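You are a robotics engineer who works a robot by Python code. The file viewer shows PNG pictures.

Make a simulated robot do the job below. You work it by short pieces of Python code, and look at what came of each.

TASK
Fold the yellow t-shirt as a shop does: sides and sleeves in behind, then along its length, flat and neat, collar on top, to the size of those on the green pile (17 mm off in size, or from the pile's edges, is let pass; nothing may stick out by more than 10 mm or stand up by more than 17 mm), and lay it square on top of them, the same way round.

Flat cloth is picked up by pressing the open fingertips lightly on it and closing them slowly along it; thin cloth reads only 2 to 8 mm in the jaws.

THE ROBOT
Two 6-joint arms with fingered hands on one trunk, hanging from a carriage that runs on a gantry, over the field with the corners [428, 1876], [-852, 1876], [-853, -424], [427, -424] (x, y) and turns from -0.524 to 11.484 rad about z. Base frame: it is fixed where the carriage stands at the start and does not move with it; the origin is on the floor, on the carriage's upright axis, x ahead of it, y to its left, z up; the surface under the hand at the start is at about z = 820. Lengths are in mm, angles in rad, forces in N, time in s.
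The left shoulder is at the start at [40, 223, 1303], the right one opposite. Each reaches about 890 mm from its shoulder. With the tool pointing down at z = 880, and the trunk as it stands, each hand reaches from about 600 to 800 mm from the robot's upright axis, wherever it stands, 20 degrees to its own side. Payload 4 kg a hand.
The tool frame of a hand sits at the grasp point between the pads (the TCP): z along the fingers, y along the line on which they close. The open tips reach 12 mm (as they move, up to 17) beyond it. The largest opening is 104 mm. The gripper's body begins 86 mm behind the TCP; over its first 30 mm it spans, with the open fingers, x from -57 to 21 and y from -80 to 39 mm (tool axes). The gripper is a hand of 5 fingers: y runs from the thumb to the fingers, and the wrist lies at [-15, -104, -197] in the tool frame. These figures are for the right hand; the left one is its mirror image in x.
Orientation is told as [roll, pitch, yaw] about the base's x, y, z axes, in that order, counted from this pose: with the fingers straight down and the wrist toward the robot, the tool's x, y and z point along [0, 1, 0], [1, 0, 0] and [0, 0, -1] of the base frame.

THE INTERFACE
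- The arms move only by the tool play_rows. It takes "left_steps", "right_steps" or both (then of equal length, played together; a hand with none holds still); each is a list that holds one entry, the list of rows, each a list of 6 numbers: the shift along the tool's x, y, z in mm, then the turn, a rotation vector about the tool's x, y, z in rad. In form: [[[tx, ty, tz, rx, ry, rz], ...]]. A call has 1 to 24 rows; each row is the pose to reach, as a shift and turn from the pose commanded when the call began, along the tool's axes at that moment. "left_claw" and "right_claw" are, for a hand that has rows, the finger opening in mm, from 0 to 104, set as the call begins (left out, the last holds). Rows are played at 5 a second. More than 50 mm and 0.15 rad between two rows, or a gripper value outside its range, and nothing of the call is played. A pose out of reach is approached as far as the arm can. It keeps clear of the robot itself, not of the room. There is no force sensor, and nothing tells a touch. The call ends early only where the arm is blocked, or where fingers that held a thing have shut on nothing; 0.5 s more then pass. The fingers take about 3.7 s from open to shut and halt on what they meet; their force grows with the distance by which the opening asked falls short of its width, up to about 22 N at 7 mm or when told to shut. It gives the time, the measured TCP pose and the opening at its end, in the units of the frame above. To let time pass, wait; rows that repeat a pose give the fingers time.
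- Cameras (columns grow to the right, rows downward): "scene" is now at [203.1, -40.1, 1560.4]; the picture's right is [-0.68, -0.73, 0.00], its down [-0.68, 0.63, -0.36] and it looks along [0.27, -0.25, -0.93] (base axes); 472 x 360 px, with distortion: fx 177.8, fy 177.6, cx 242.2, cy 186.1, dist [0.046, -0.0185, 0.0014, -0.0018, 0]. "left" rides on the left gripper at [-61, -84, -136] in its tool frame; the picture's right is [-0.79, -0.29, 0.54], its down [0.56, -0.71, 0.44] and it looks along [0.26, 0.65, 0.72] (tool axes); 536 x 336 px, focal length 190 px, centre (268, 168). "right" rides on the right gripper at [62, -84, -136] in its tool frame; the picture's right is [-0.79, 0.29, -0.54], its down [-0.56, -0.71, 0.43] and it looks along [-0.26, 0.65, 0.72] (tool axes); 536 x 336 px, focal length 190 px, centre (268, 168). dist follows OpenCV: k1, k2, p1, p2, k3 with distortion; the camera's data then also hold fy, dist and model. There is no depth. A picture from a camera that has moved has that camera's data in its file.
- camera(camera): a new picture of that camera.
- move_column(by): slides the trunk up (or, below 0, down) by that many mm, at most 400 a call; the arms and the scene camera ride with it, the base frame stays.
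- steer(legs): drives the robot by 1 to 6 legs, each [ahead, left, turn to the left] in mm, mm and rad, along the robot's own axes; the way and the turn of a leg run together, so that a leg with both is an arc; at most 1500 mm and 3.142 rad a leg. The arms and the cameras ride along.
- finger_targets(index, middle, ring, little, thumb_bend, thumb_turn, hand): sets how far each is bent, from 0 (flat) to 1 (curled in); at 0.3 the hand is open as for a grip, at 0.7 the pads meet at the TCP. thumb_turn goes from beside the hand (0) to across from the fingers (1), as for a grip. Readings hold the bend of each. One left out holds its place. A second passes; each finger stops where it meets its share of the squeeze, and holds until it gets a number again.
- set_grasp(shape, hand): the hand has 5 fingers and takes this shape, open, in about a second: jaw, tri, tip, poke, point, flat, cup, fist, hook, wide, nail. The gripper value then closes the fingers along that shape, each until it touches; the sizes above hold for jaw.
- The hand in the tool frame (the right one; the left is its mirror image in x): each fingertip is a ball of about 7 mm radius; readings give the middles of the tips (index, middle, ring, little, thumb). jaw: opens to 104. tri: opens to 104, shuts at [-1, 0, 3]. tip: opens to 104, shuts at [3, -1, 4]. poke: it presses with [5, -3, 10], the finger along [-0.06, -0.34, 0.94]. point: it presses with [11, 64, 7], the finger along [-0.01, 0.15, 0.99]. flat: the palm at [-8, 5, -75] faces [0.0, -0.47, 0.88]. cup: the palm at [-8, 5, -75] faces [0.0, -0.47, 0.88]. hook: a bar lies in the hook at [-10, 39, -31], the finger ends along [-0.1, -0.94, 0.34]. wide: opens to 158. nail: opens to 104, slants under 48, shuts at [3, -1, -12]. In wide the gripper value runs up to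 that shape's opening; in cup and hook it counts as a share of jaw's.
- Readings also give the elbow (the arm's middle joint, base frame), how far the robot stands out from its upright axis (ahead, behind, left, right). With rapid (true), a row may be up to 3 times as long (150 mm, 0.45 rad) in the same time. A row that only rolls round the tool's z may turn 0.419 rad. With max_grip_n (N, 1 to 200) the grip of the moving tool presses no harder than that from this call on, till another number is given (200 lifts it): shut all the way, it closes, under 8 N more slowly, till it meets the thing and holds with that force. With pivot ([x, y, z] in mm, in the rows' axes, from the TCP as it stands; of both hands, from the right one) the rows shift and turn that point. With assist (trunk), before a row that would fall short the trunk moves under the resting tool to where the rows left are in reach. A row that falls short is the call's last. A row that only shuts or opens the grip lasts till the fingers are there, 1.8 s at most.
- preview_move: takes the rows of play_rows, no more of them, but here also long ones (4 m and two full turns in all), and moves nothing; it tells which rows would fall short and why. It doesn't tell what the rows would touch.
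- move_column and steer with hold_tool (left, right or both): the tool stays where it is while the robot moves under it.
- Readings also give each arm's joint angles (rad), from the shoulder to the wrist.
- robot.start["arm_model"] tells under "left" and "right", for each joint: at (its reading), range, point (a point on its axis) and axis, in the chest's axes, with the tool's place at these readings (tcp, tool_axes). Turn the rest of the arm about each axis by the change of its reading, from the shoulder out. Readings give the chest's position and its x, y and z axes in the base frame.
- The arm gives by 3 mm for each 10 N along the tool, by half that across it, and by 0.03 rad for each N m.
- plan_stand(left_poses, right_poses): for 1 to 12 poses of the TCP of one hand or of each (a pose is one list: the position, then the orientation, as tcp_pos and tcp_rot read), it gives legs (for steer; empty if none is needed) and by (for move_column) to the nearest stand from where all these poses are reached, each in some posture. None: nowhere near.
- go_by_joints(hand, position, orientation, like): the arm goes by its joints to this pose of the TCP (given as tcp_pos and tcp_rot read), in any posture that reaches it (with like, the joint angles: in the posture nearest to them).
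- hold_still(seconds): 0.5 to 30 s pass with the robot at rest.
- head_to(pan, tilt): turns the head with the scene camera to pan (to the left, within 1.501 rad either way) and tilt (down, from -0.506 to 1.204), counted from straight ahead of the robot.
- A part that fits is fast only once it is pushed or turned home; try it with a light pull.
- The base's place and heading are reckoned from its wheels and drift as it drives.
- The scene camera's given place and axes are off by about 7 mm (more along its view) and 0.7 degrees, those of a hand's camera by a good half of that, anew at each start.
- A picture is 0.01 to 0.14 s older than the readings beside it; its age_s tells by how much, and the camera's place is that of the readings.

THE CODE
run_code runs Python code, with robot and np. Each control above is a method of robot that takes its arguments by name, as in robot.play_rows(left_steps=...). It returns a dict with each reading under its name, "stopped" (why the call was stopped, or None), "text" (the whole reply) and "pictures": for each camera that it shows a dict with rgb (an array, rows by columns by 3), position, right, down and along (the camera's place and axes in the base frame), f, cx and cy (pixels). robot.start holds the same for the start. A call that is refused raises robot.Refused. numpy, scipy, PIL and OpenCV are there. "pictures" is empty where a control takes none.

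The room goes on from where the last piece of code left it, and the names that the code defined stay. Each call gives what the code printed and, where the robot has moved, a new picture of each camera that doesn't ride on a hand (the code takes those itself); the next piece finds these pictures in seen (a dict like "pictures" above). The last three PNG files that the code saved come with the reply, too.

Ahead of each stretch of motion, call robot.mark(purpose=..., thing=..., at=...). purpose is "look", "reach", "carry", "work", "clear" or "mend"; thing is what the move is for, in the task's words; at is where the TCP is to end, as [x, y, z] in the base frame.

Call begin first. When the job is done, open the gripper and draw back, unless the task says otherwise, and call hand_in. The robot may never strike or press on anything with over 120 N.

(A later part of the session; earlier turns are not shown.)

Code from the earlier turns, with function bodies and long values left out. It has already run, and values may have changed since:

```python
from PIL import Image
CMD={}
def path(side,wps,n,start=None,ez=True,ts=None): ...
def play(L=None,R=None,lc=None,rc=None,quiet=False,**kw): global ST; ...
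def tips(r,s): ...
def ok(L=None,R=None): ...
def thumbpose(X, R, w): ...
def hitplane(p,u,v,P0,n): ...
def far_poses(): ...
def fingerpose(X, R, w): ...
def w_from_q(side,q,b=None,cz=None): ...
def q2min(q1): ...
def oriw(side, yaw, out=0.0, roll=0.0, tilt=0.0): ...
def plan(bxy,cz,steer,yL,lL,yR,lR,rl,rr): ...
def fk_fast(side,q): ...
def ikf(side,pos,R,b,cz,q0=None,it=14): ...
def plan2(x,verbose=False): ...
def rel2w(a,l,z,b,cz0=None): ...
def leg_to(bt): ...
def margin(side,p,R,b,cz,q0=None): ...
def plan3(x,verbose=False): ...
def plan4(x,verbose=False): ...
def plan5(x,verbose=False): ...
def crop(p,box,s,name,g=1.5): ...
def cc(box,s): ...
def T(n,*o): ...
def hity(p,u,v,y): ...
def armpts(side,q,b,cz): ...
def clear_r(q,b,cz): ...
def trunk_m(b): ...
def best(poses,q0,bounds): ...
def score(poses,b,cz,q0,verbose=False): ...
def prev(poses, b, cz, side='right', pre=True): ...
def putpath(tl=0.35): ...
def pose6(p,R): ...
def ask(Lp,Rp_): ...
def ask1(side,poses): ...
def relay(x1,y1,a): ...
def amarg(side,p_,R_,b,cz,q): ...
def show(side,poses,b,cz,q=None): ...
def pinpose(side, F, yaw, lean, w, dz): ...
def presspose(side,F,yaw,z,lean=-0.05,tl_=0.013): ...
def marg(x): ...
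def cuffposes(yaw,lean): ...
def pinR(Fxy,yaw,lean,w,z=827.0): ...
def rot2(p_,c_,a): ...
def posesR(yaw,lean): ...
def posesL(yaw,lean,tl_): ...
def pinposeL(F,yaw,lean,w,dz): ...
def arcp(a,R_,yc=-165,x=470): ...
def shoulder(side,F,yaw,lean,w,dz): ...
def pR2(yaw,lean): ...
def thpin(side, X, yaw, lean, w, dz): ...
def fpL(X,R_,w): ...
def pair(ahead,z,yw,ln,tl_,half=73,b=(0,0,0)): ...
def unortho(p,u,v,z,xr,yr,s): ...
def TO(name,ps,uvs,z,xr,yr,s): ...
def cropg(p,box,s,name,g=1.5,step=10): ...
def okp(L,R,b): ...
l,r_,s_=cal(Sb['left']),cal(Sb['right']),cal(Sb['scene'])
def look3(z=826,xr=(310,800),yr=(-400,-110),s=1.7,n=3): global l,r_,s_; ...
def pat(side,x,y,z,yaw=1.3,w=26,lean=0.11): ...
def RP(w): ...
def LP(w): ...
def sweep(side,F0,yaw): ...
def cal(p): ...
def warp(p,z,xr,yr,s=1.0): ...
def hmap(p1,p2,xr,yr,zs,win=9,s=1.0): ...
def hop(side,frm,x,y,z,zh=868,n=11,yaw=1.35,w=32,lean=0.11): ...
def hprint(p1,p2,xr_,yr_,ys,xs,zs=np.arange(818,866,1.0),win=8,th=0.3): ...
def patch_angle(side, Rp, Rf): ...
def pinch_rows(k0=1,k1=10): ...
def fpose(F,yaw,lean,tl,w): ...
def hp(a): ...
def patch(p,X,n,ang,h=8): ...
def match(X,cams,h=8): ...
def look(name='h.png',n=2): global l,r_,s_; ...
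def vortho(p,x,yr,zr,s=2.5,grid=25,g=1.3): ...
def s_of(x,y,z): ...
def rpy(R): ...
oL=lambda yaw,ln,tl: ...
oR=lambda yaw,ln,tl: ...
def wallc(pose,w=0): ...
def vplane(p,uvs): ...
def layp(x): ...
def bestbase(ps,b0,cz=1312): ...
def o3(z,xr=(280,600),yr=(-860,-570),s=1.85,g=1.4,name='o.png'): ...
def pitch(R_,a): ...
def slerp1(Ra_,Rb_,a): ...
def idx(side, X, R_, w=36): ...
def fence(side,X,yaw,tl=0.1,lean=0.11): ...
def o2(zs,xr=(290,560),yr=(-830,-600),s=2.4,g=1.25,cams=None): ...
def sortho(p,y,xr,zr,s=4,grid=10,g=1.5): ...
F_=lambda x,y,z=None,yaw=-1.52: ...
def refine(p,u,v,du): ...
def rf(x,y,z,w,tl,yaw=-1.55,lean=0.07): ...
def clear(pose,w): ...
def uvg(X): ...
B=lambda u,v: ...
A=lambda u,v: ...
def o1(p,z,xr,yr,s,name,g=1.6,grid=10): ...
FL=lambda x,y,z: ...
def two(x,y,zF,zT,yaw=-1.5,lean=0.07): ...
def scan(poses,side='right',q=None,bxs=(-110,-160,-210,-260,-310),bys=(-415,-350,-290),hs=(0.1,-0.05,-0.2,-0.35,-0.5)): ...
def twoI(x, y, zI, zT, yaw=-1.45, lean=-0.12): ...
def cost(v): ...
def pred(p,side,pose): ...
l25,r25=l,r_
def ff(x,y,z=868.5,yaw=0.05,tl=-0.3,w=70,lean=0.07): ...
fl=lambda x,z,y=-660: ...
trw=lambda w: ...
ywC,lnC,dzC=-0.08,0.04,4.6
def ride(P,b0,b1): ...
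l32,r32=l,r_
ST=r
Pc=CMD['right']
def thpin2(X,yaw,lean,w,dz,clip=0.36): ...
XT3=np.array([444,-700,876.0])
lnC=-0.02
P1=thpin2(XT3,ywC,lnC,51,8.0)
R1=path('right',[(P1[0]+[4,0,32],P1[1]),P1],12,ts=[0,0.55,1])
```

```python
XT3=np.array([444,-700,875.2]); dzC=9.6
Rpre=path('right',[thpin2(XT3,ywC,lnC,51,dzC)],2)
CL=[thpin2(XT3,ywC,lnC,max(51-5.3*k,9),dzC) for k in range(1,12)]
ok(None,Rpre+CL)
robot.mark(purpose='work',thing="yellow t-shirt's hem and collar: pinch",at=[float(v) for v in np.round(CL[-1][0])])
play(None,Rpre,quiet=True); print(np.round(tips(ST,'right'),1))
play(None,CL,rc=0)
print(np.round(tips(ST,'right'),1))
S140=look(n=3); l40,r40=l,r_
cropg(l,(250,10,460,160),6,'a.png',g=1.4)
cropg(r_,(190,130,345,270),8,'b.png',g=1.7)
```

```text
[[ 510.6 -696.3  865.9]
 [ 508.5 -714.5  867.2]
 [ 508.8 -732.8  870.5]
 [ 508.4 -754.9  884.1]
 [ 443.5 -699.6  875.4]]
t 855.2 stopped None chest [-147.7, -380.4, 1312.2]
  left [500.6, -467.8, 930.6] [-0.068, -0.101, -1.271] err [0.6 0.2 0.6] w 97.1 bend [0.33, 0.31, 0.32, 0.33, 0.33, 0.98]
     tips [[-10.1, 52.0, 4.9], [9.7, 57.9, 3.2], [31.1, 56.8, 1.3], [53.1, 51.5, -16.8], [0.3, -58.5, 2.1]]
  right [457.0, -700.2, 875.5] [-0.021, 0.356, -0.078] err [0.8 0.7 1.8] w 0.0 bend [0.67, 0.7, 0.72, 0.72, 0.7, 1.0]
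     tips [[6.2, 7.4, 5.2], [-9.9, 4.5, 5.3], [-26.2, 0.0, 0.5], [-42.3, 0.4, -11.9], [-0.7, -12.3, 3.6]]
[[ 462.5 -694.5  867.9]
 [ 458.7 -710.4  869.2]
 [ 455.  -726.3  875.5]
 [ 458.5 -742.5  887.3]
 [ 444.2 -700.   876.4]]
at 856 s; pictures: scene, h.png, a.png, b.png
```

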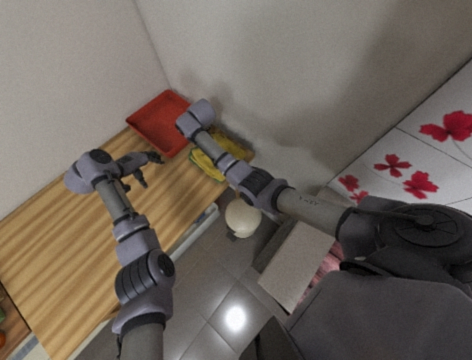

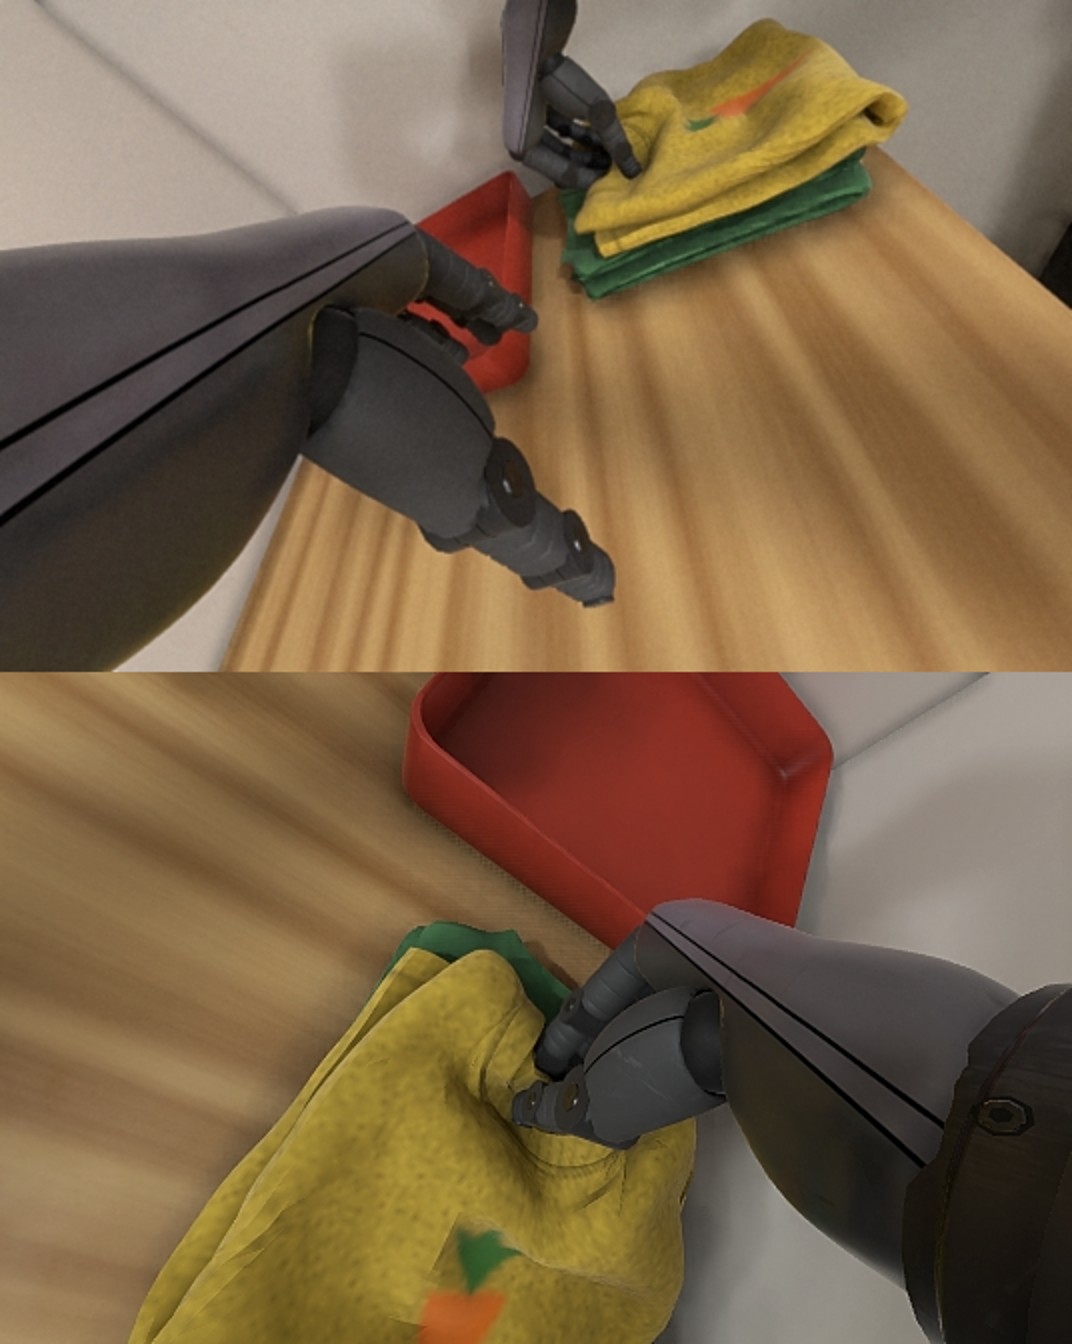

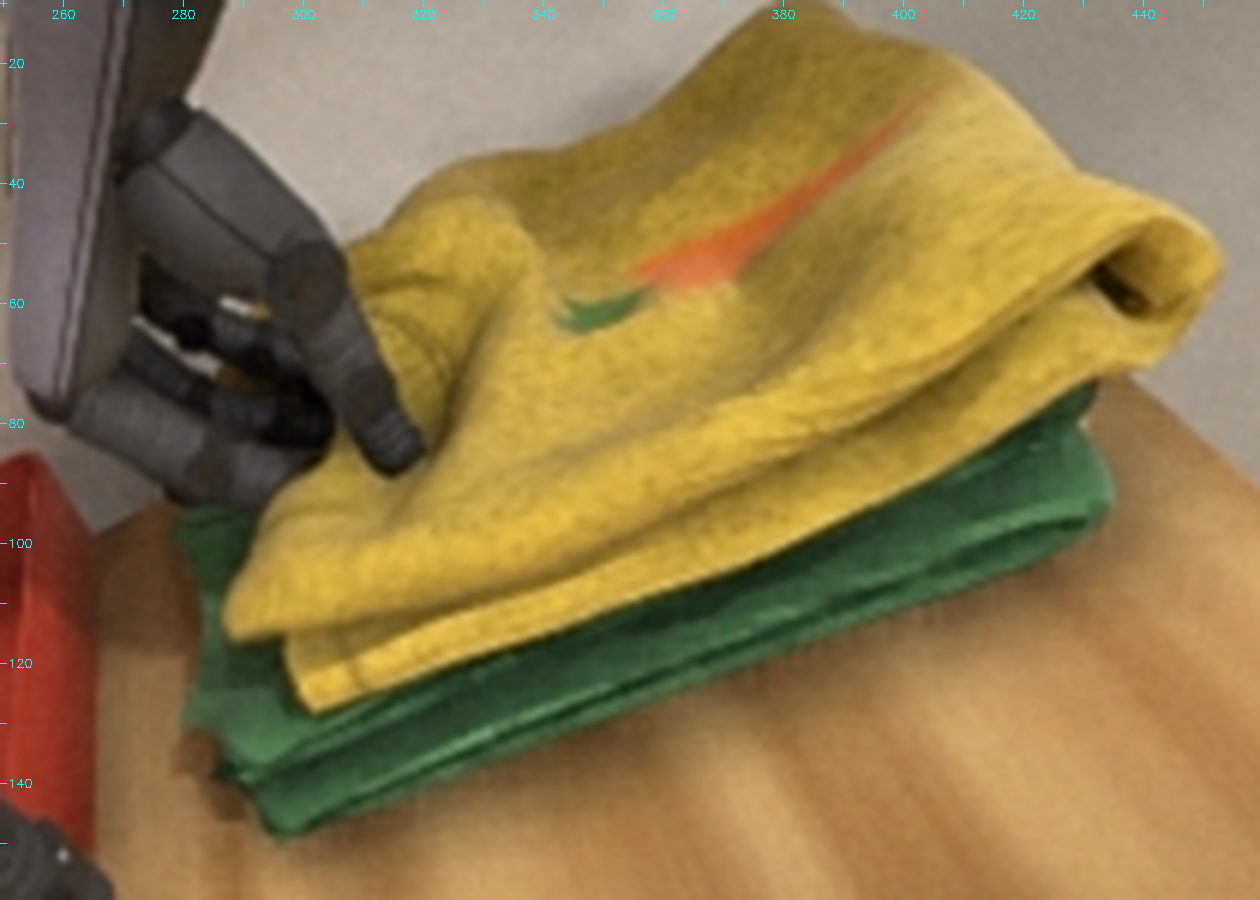

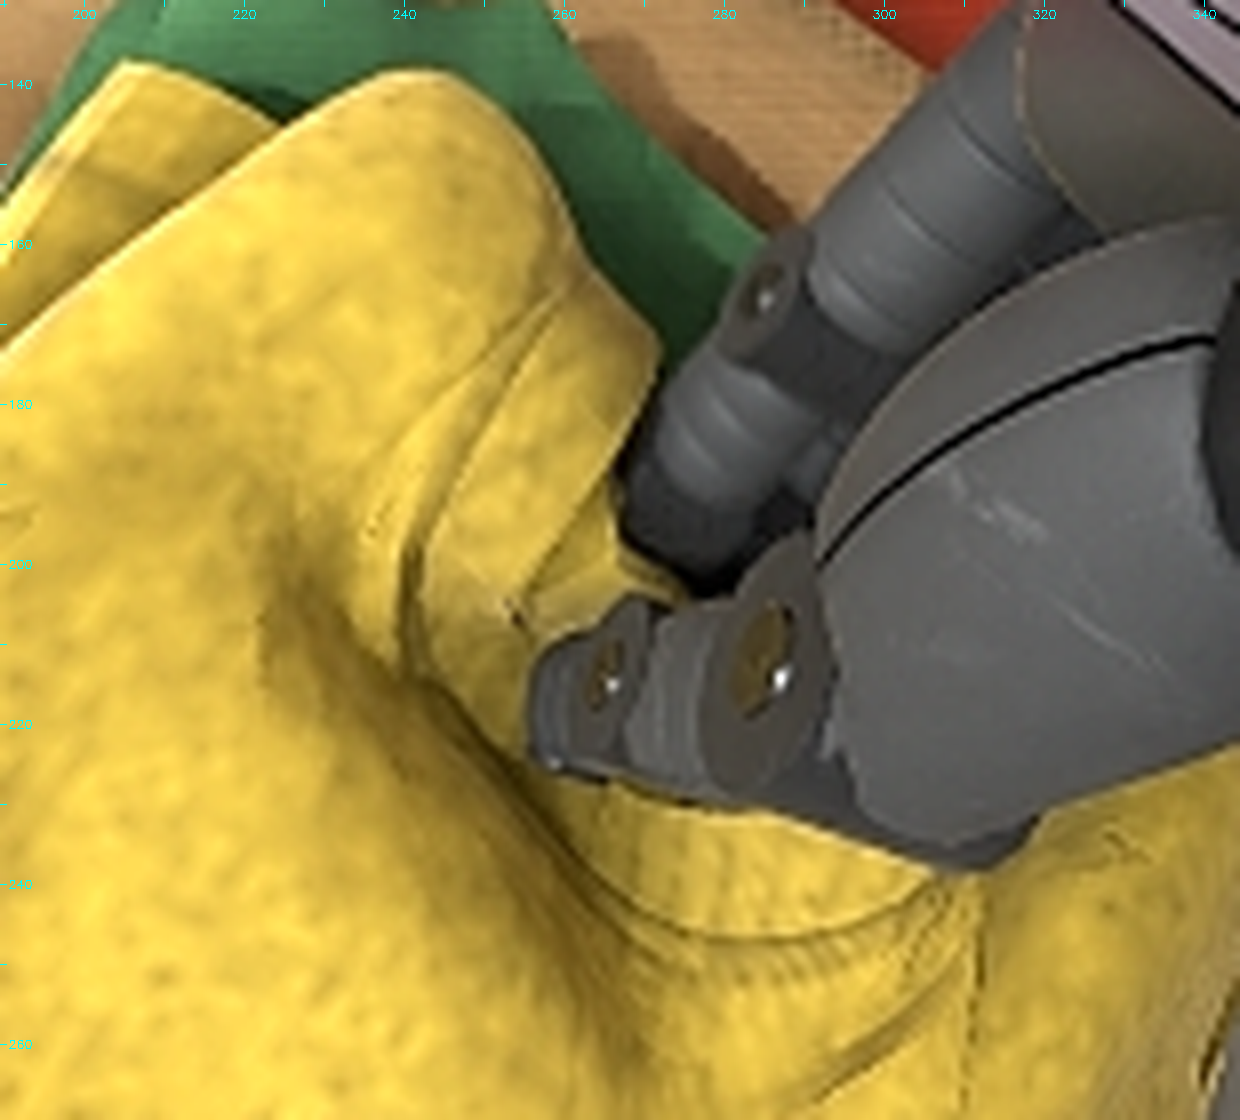

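```python
Pc=CMD['right']; Pg=Pc
R1=path('right',[(Pc[0]+[4,0,3.5],Pc[1]),(Pc[0]+[18,0,4.5],Pc[1])],10); ok(None,R1)
robot.mark(purpose='work',thing="yellow t-shirt: draw it square onto the pile",at=[float(v) for v in np.round(R1[-1][0])])
play(None,R1)
S141=look(n=3); l41,r41=l,r_
cropg(l,(250,10,460,160),6,'a.png',g=1.4)
Image.fromarray(np.vstack([sortho(p,-624,(270,550),(810,915),s=4) for p in (l32,l)])).save('c.png')
```

```text
t 858.3 stopped None chest [-147.9, -380.3, 1312.2]
  left [500.2, -467.7, 930.4] [-0.068, -0.101, -1.271] err [0.2 0.3 0.4] w 97.1 bend [0.33, 0.31, 0.32, 0.33, 0.33, 0.98]
     tips [[-10.1, 52.0, 4.9], [9.7, 57.9, 3.2], [31.1, 56.8, 1.3], [53.1, 51.5, -16.8], [0.3, -58.5, 2.1]]
  right [474.1, -700.3, 878.0] [-0.021, 0.356, -0.078] err [-0.1  0.6 -0.2] w 0.0 bend [0.7, 0.69, 0.72, 0.72, 0.7, 1.0]
     tips [[6.1, 4.2, 3.7], [-10.2, 4.8, 6.4], [-26.2, 0.0, 0.5], [-42.3, 0.4, -11.9], [-0.5, -10.6, 4.0]]
at 859 s; pictures: scene, h.png, a.png, c.png
```

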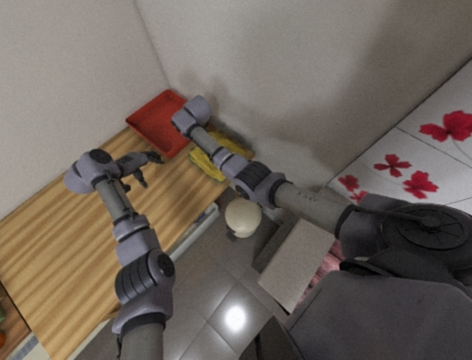

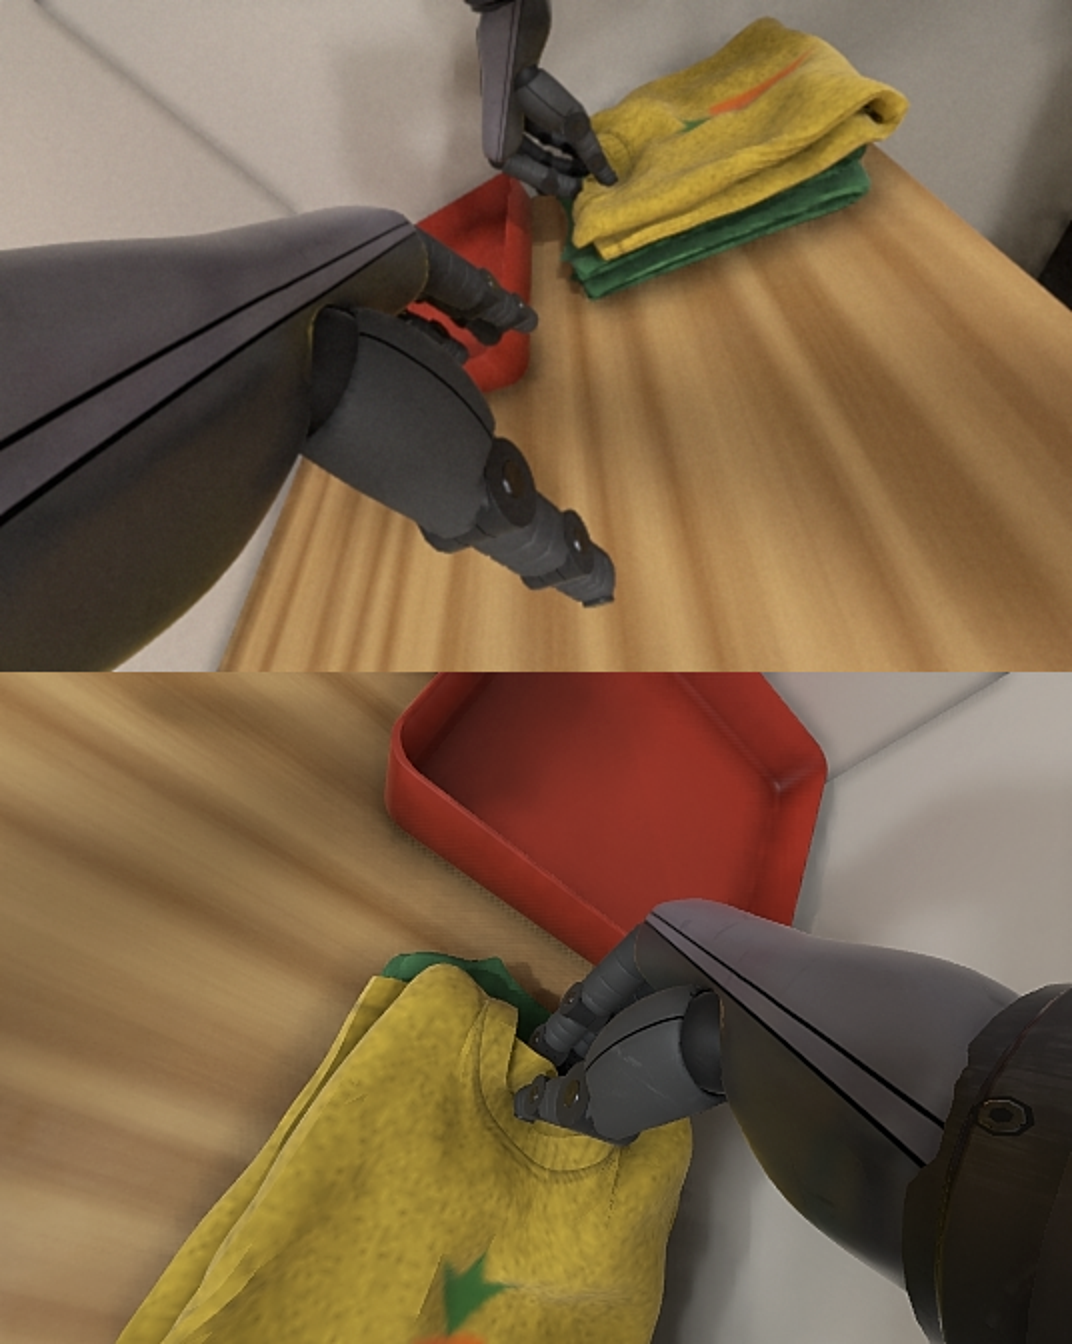

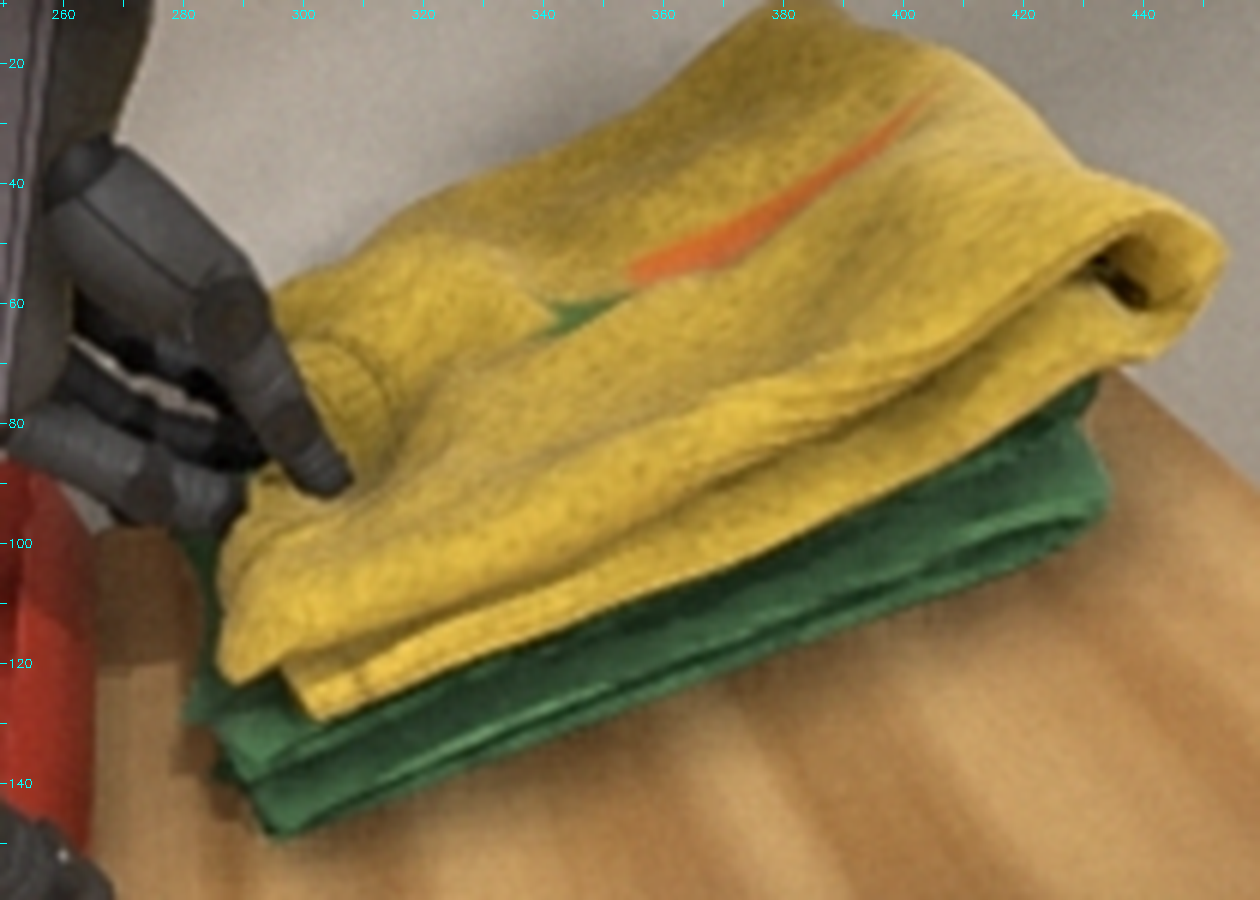

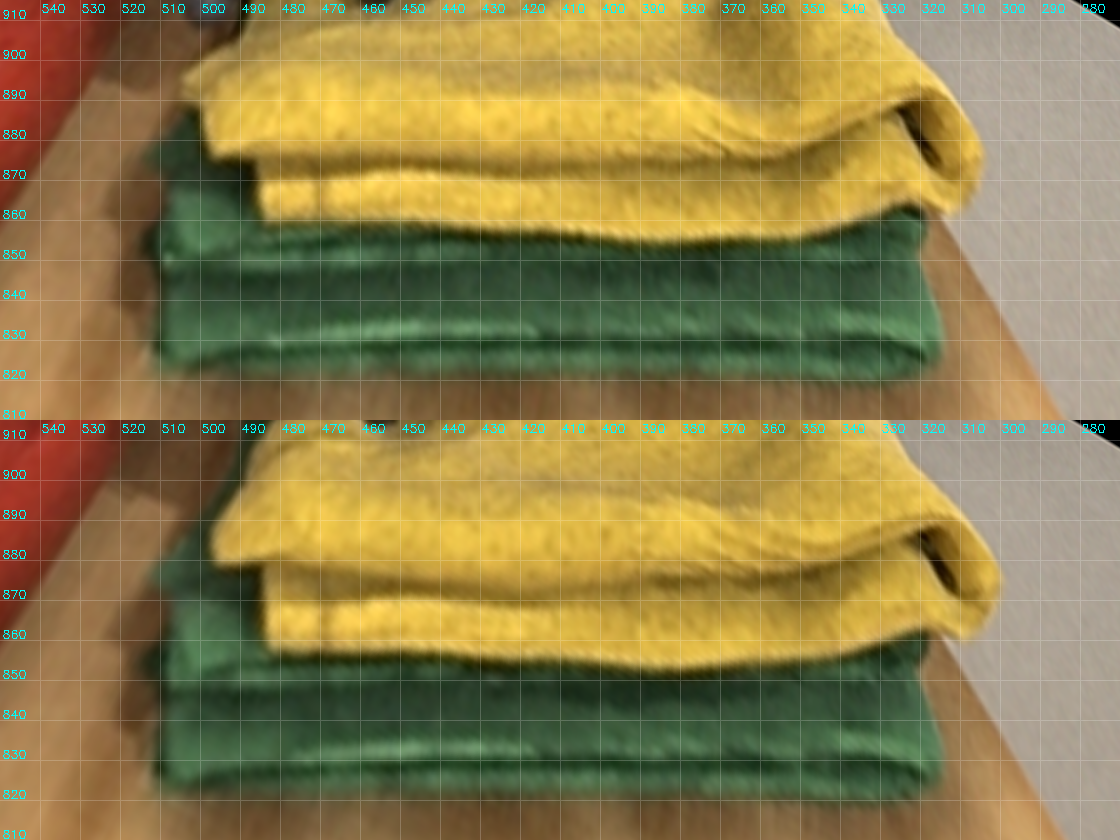

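```python
R1=path('right',[(Pg[0]+[32,1,4.5],Pg[1])],8); ok(None,R1)
play(None,R1)
S142=look(n=3); l42,r42=l,r_
cropg(l,(250,10,460,160),6,'a.png',g=1.4)
Image.fromarray(np.vstack([sortho(p,-624,(270,550),(810,915),s=4) for p in (l32,l)])).save('c.png')
```

```text
t 862.0 stopped None chest [-148.0, -380.3, 1312.2]
  left [500.1, -467.7, 930.3] [-0.068, -0.101, -1.271] err [0.1 0.3 0.3] w 97.1 bend [0.33, 0.31, 0.32, 0.33, 0.33, 0.98]
     tips [[-10.1, 52.0, 4.9], [9.7, 57.9, 3.2], [31.1, 56.8, 1.3], [53.1, 51.5, -16.8], [0.3, -58.5, 2.1]]
  right [487.7, -699.1, 877.8] [-0.021, 0.356, -0.078] err [-0.5  0.8 -0.4] w 0.0 bend [0.7, 0.69, 0.72, 0.72, 0.7, 1.0]
     tips [[6.1, 4.2, 3.7], [-10.2, 4.8, 6.4], [-26.2, 0.0, 0.5], [-42.3, 0.4, -11.9], [-0.5, -10.6, 4.0]]
at 863 s; pictures: scene, h.png, a.png, c.png
```

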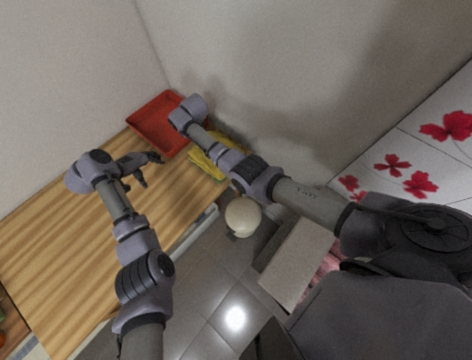

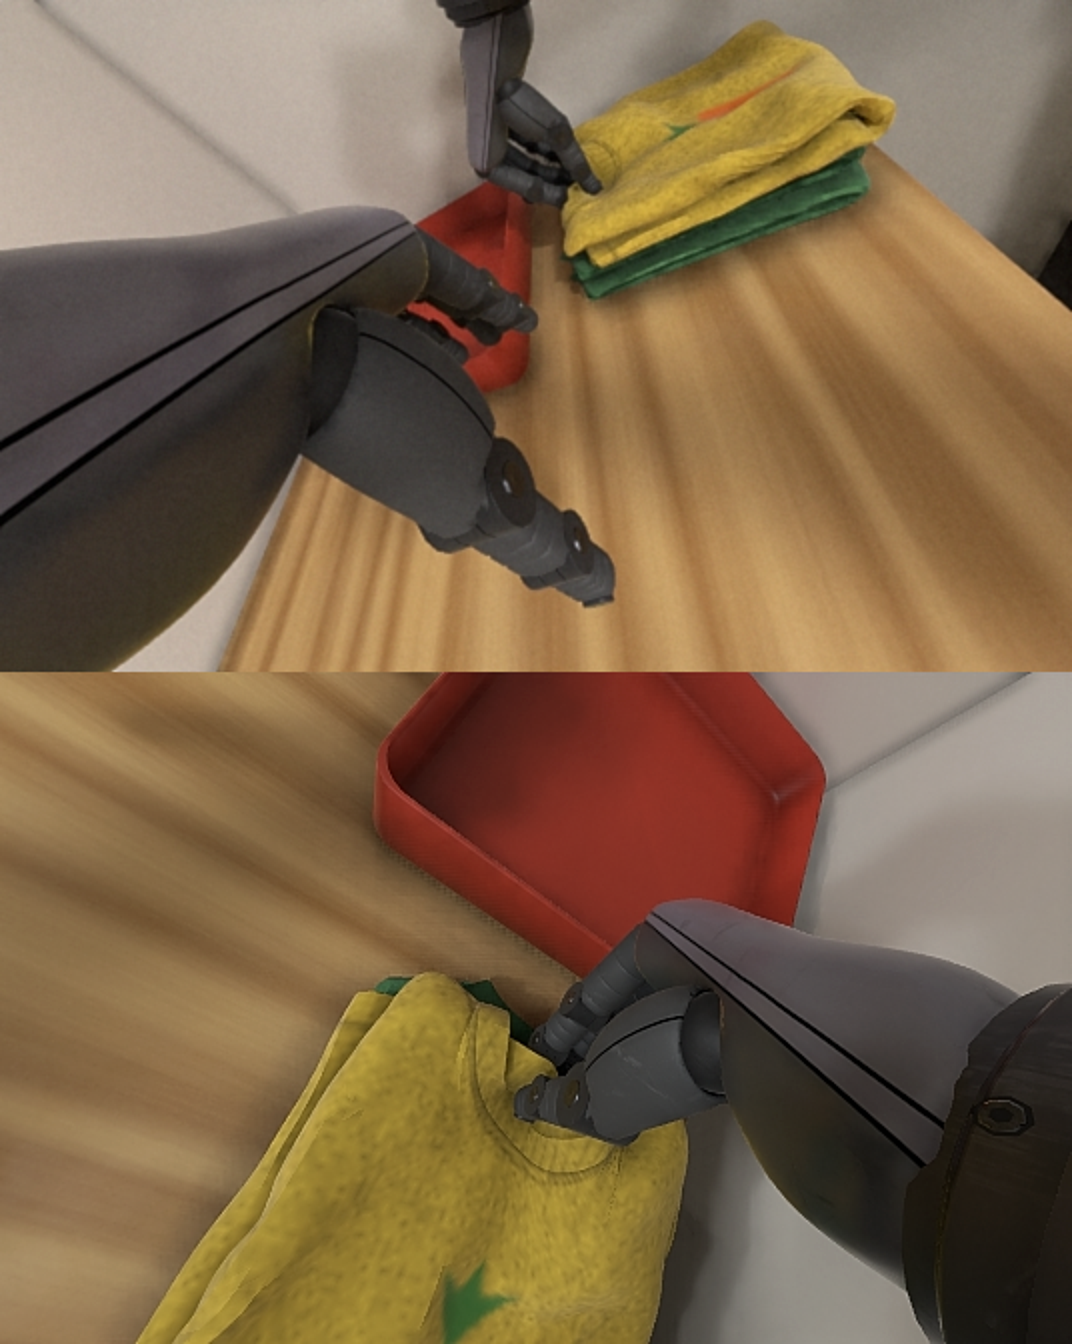

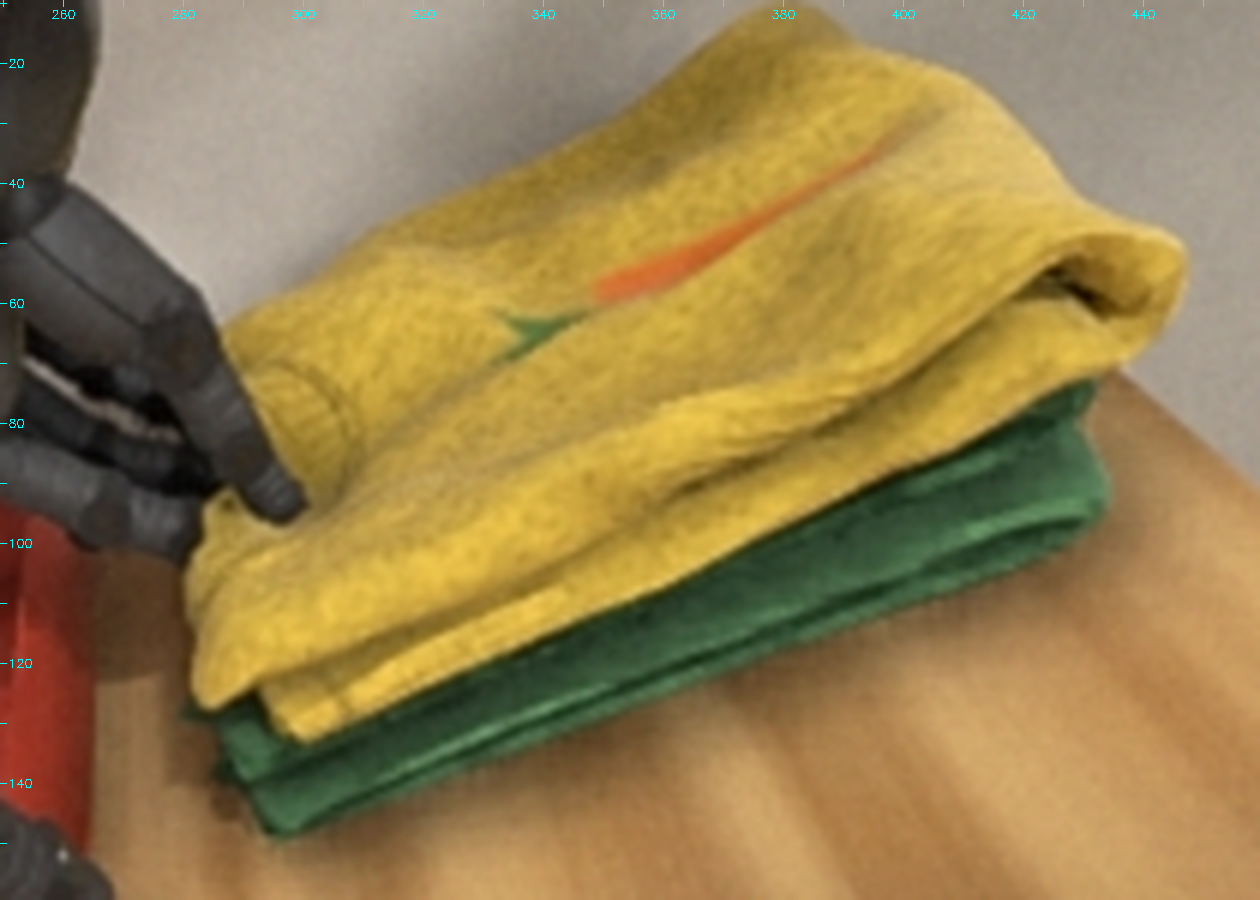

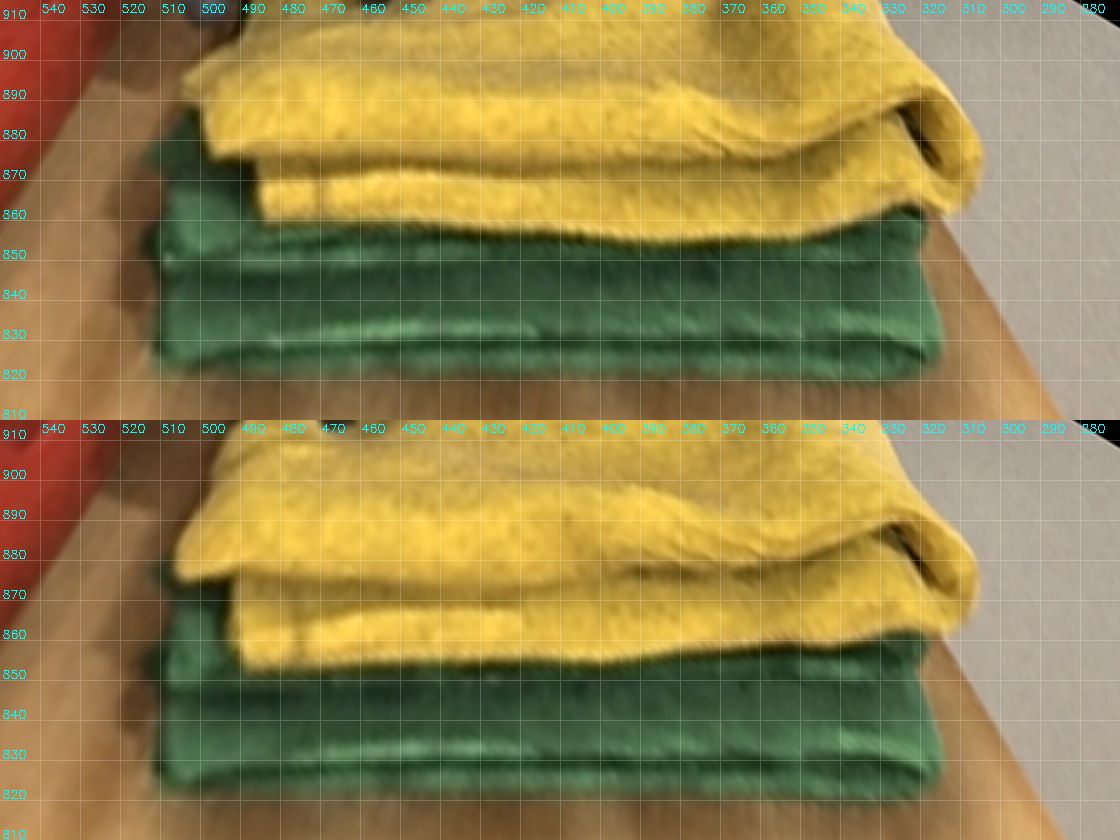

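```python
R1=path('right',[(Pg[0]+[46,-2,4.5],Pg[1])],8); ok(None,R1)
play(None,R1)
S143=look(n=3); l43,r43=l,r_
Image.fromarray(np.vstack([sortho(p,-624,(270,550),(810,915),s=4) for p in (l32,l)])).save('c.png')
Image.fromarray(np.hstack([o1(p,876,(270,560),(-830,-600),2.4,None,g=1.3) for p in (l25,l,r_)])).save('a.png')
cropg(l,(250,0,460,160),6,'b.png',g=1.4)
```

```text
t 864.8 stopped None chest [-148.1, -380.3, 1312.2]
  left [499.9, -467.6, 930.2] [-0.068, -0.101, -1.271] err [-0.1  0.4  0.2] w 97.1 bend [0.33, 0.31, 0.32, 0.33, 0.33, 0.98]
     tips [[-10.1, 52.0, 4.9], [9.7, 57.9, 3.2], [31.1, 56.8, 1.3], [53.1, 51.5, -16.8], [0.3, -58.5, 2.1]]
  right [501.3, -702.3, 877.7] [-0.021, 0.356, -0.078] err [-0.9  0.6 -0.5] w 0.0 bend [0.7, 0.69, 0.72, 0.72, 0.7, 1.0]
     tips [[6.1, 4.2, 3.7], [-10.2, 4.8, 6.4], [-26.2, 0.0, 0.5], [-42.3, 0.4, -11.9], [-0.5, -10.6, 4.0]]
at 865 s; pictures: scene, _t.png, a.png, b.png
```

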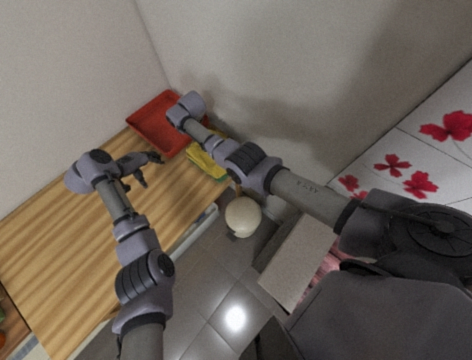

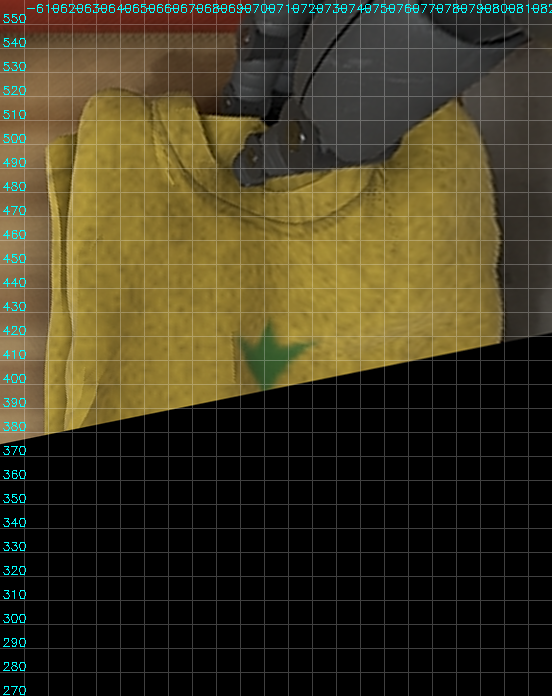

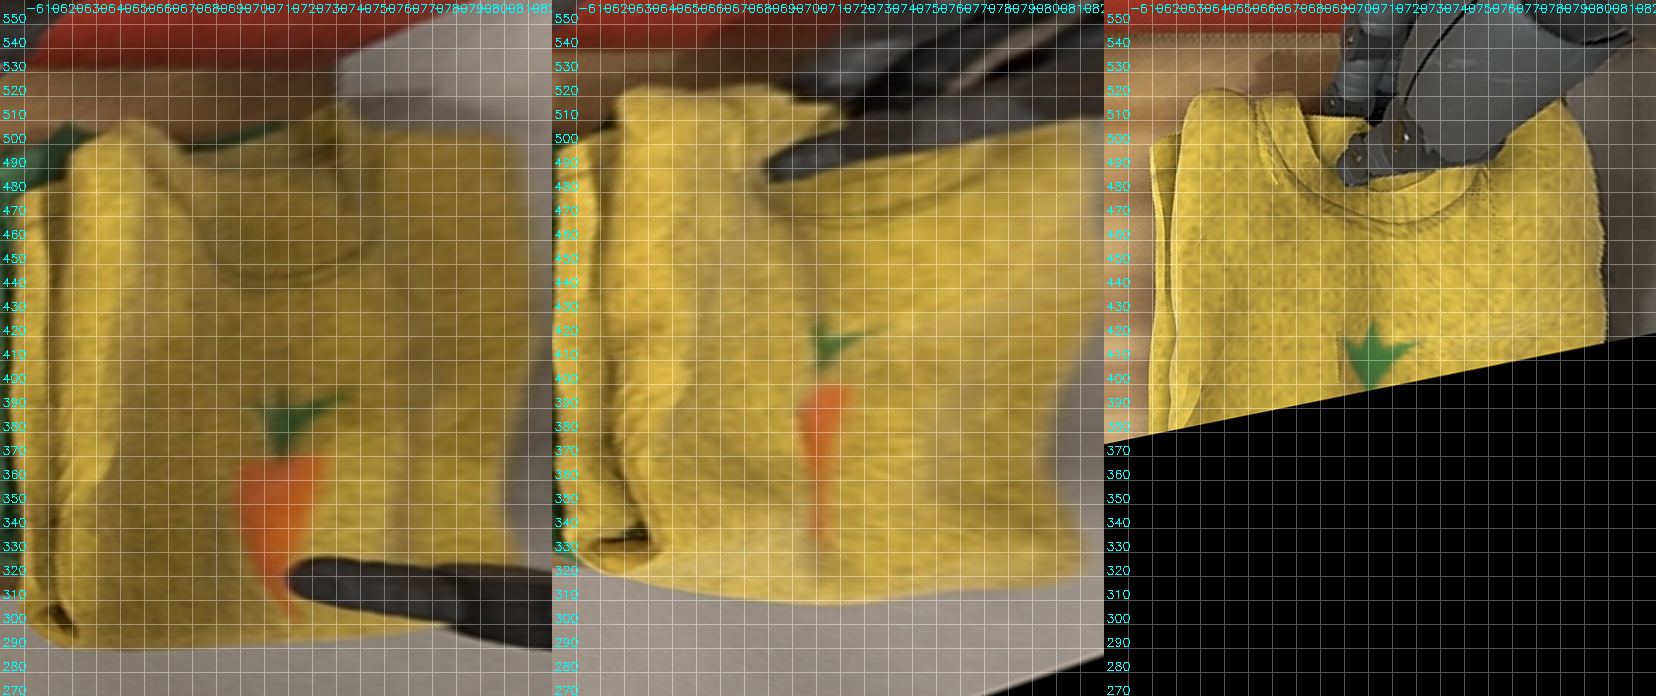

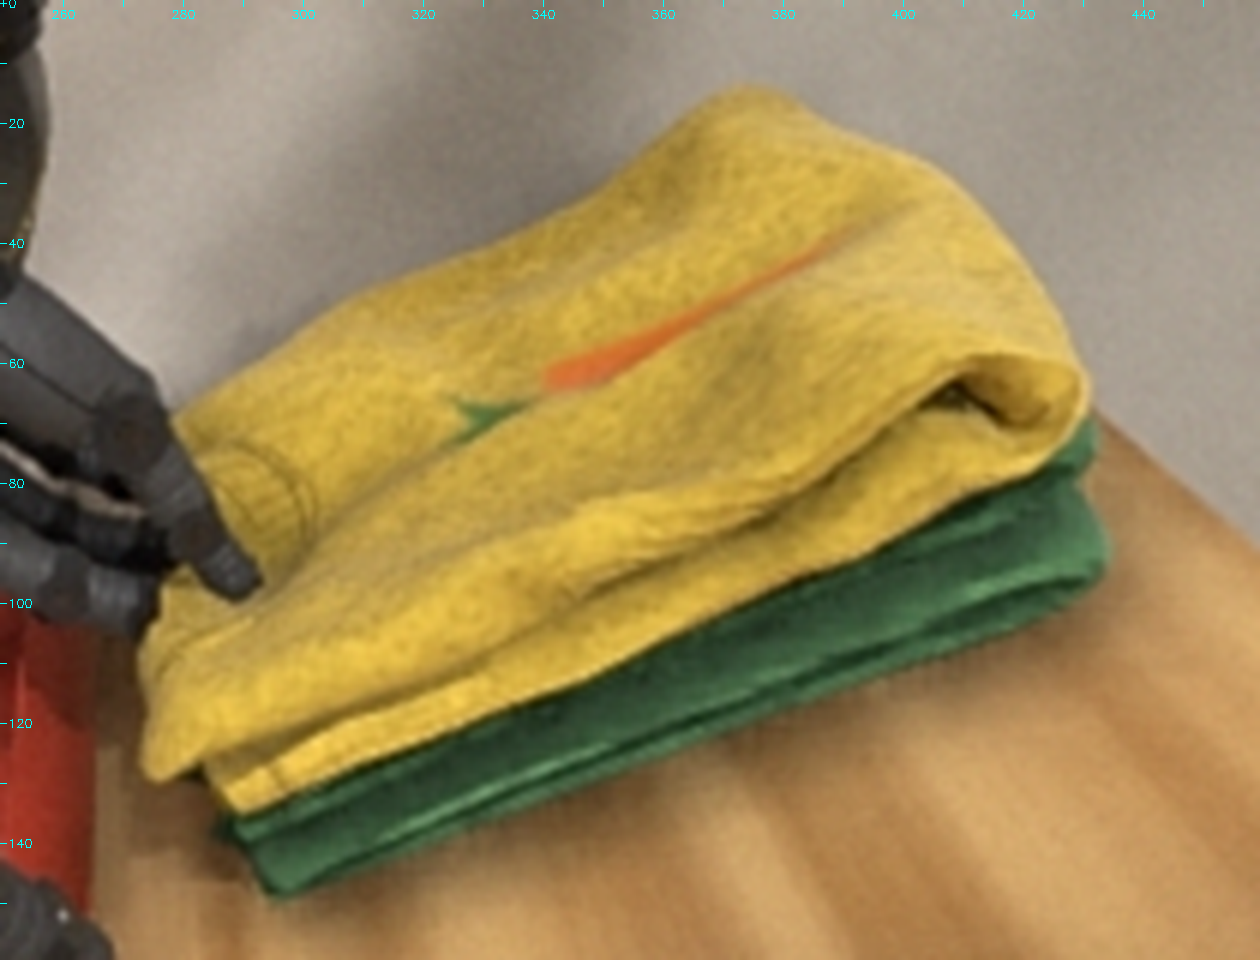

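```python
R1=path('right',[(Pg[0]+[49,-3,4.5],Pg[1])],3); ok(None,R1); play(None,R1,quiet=True)
Pc=CMD['right']
Rr=oR(ywC,lnC,-0.2)
R2=path('right',[(Pc[0]+[3,0,2],Pc[1]),(Pc[0]+[7,0,9],Rr),(Pc[0]+[4,0,40],Rr),(np.array([490,-700,955.]),oR(-0.3,0.0,-0.05))],19,ts=[0,0.3,0.5,0.72,1],ez=False)
ok(None,R2)
robot.mark(purpose='clear',thing="yellow t-shirt",at=[490.0,-700.0,955.0])
play(None,R2,rc=44)
S144=look(n=4); l44,r44=l,r_
cropg(l,(250,0,460,160),6,'b.png',g=1.4)
o1(r_,875,(380,570),(-820,-600),5,'a.png',g=1.7);
```

```text
t 870.8 stopped None chest [-148.1, -380.4, 1312.2]
  left [500.1, -467.7, 930.3] [-0.068, -0.101, -1.271] err [0.1 0.3 0.3] w 97.1 bend [0.33, 0.31, 0.32, 0.33, 0.33, 0.98]
     tips [[-10.1, 52.0, 4.9], [9.7, 57.9, 3.2], [31.1, 56.8, 1.3], [53.1, 51.5, -16.8], [0.3, -58.5, 2.1]]
  right [489.2, -699.1, 955.1] [0.005, 0.047, -0.298] err [-0.8  0.9  0.1] w 44.5 bend [0.53, 0.53, 0.53, 0.53, 0.53, 1.0]
     tips [[7.8, 29.0, 4.0], [-9.8, 28.7, 4.4], [-28.2, 28.9, 1.0], [-49.1, 29.6, -12.4], [0.1, -30.2, 3.3]]
at 871 s; pictures: scene, b.png, _t.png, a.png
```

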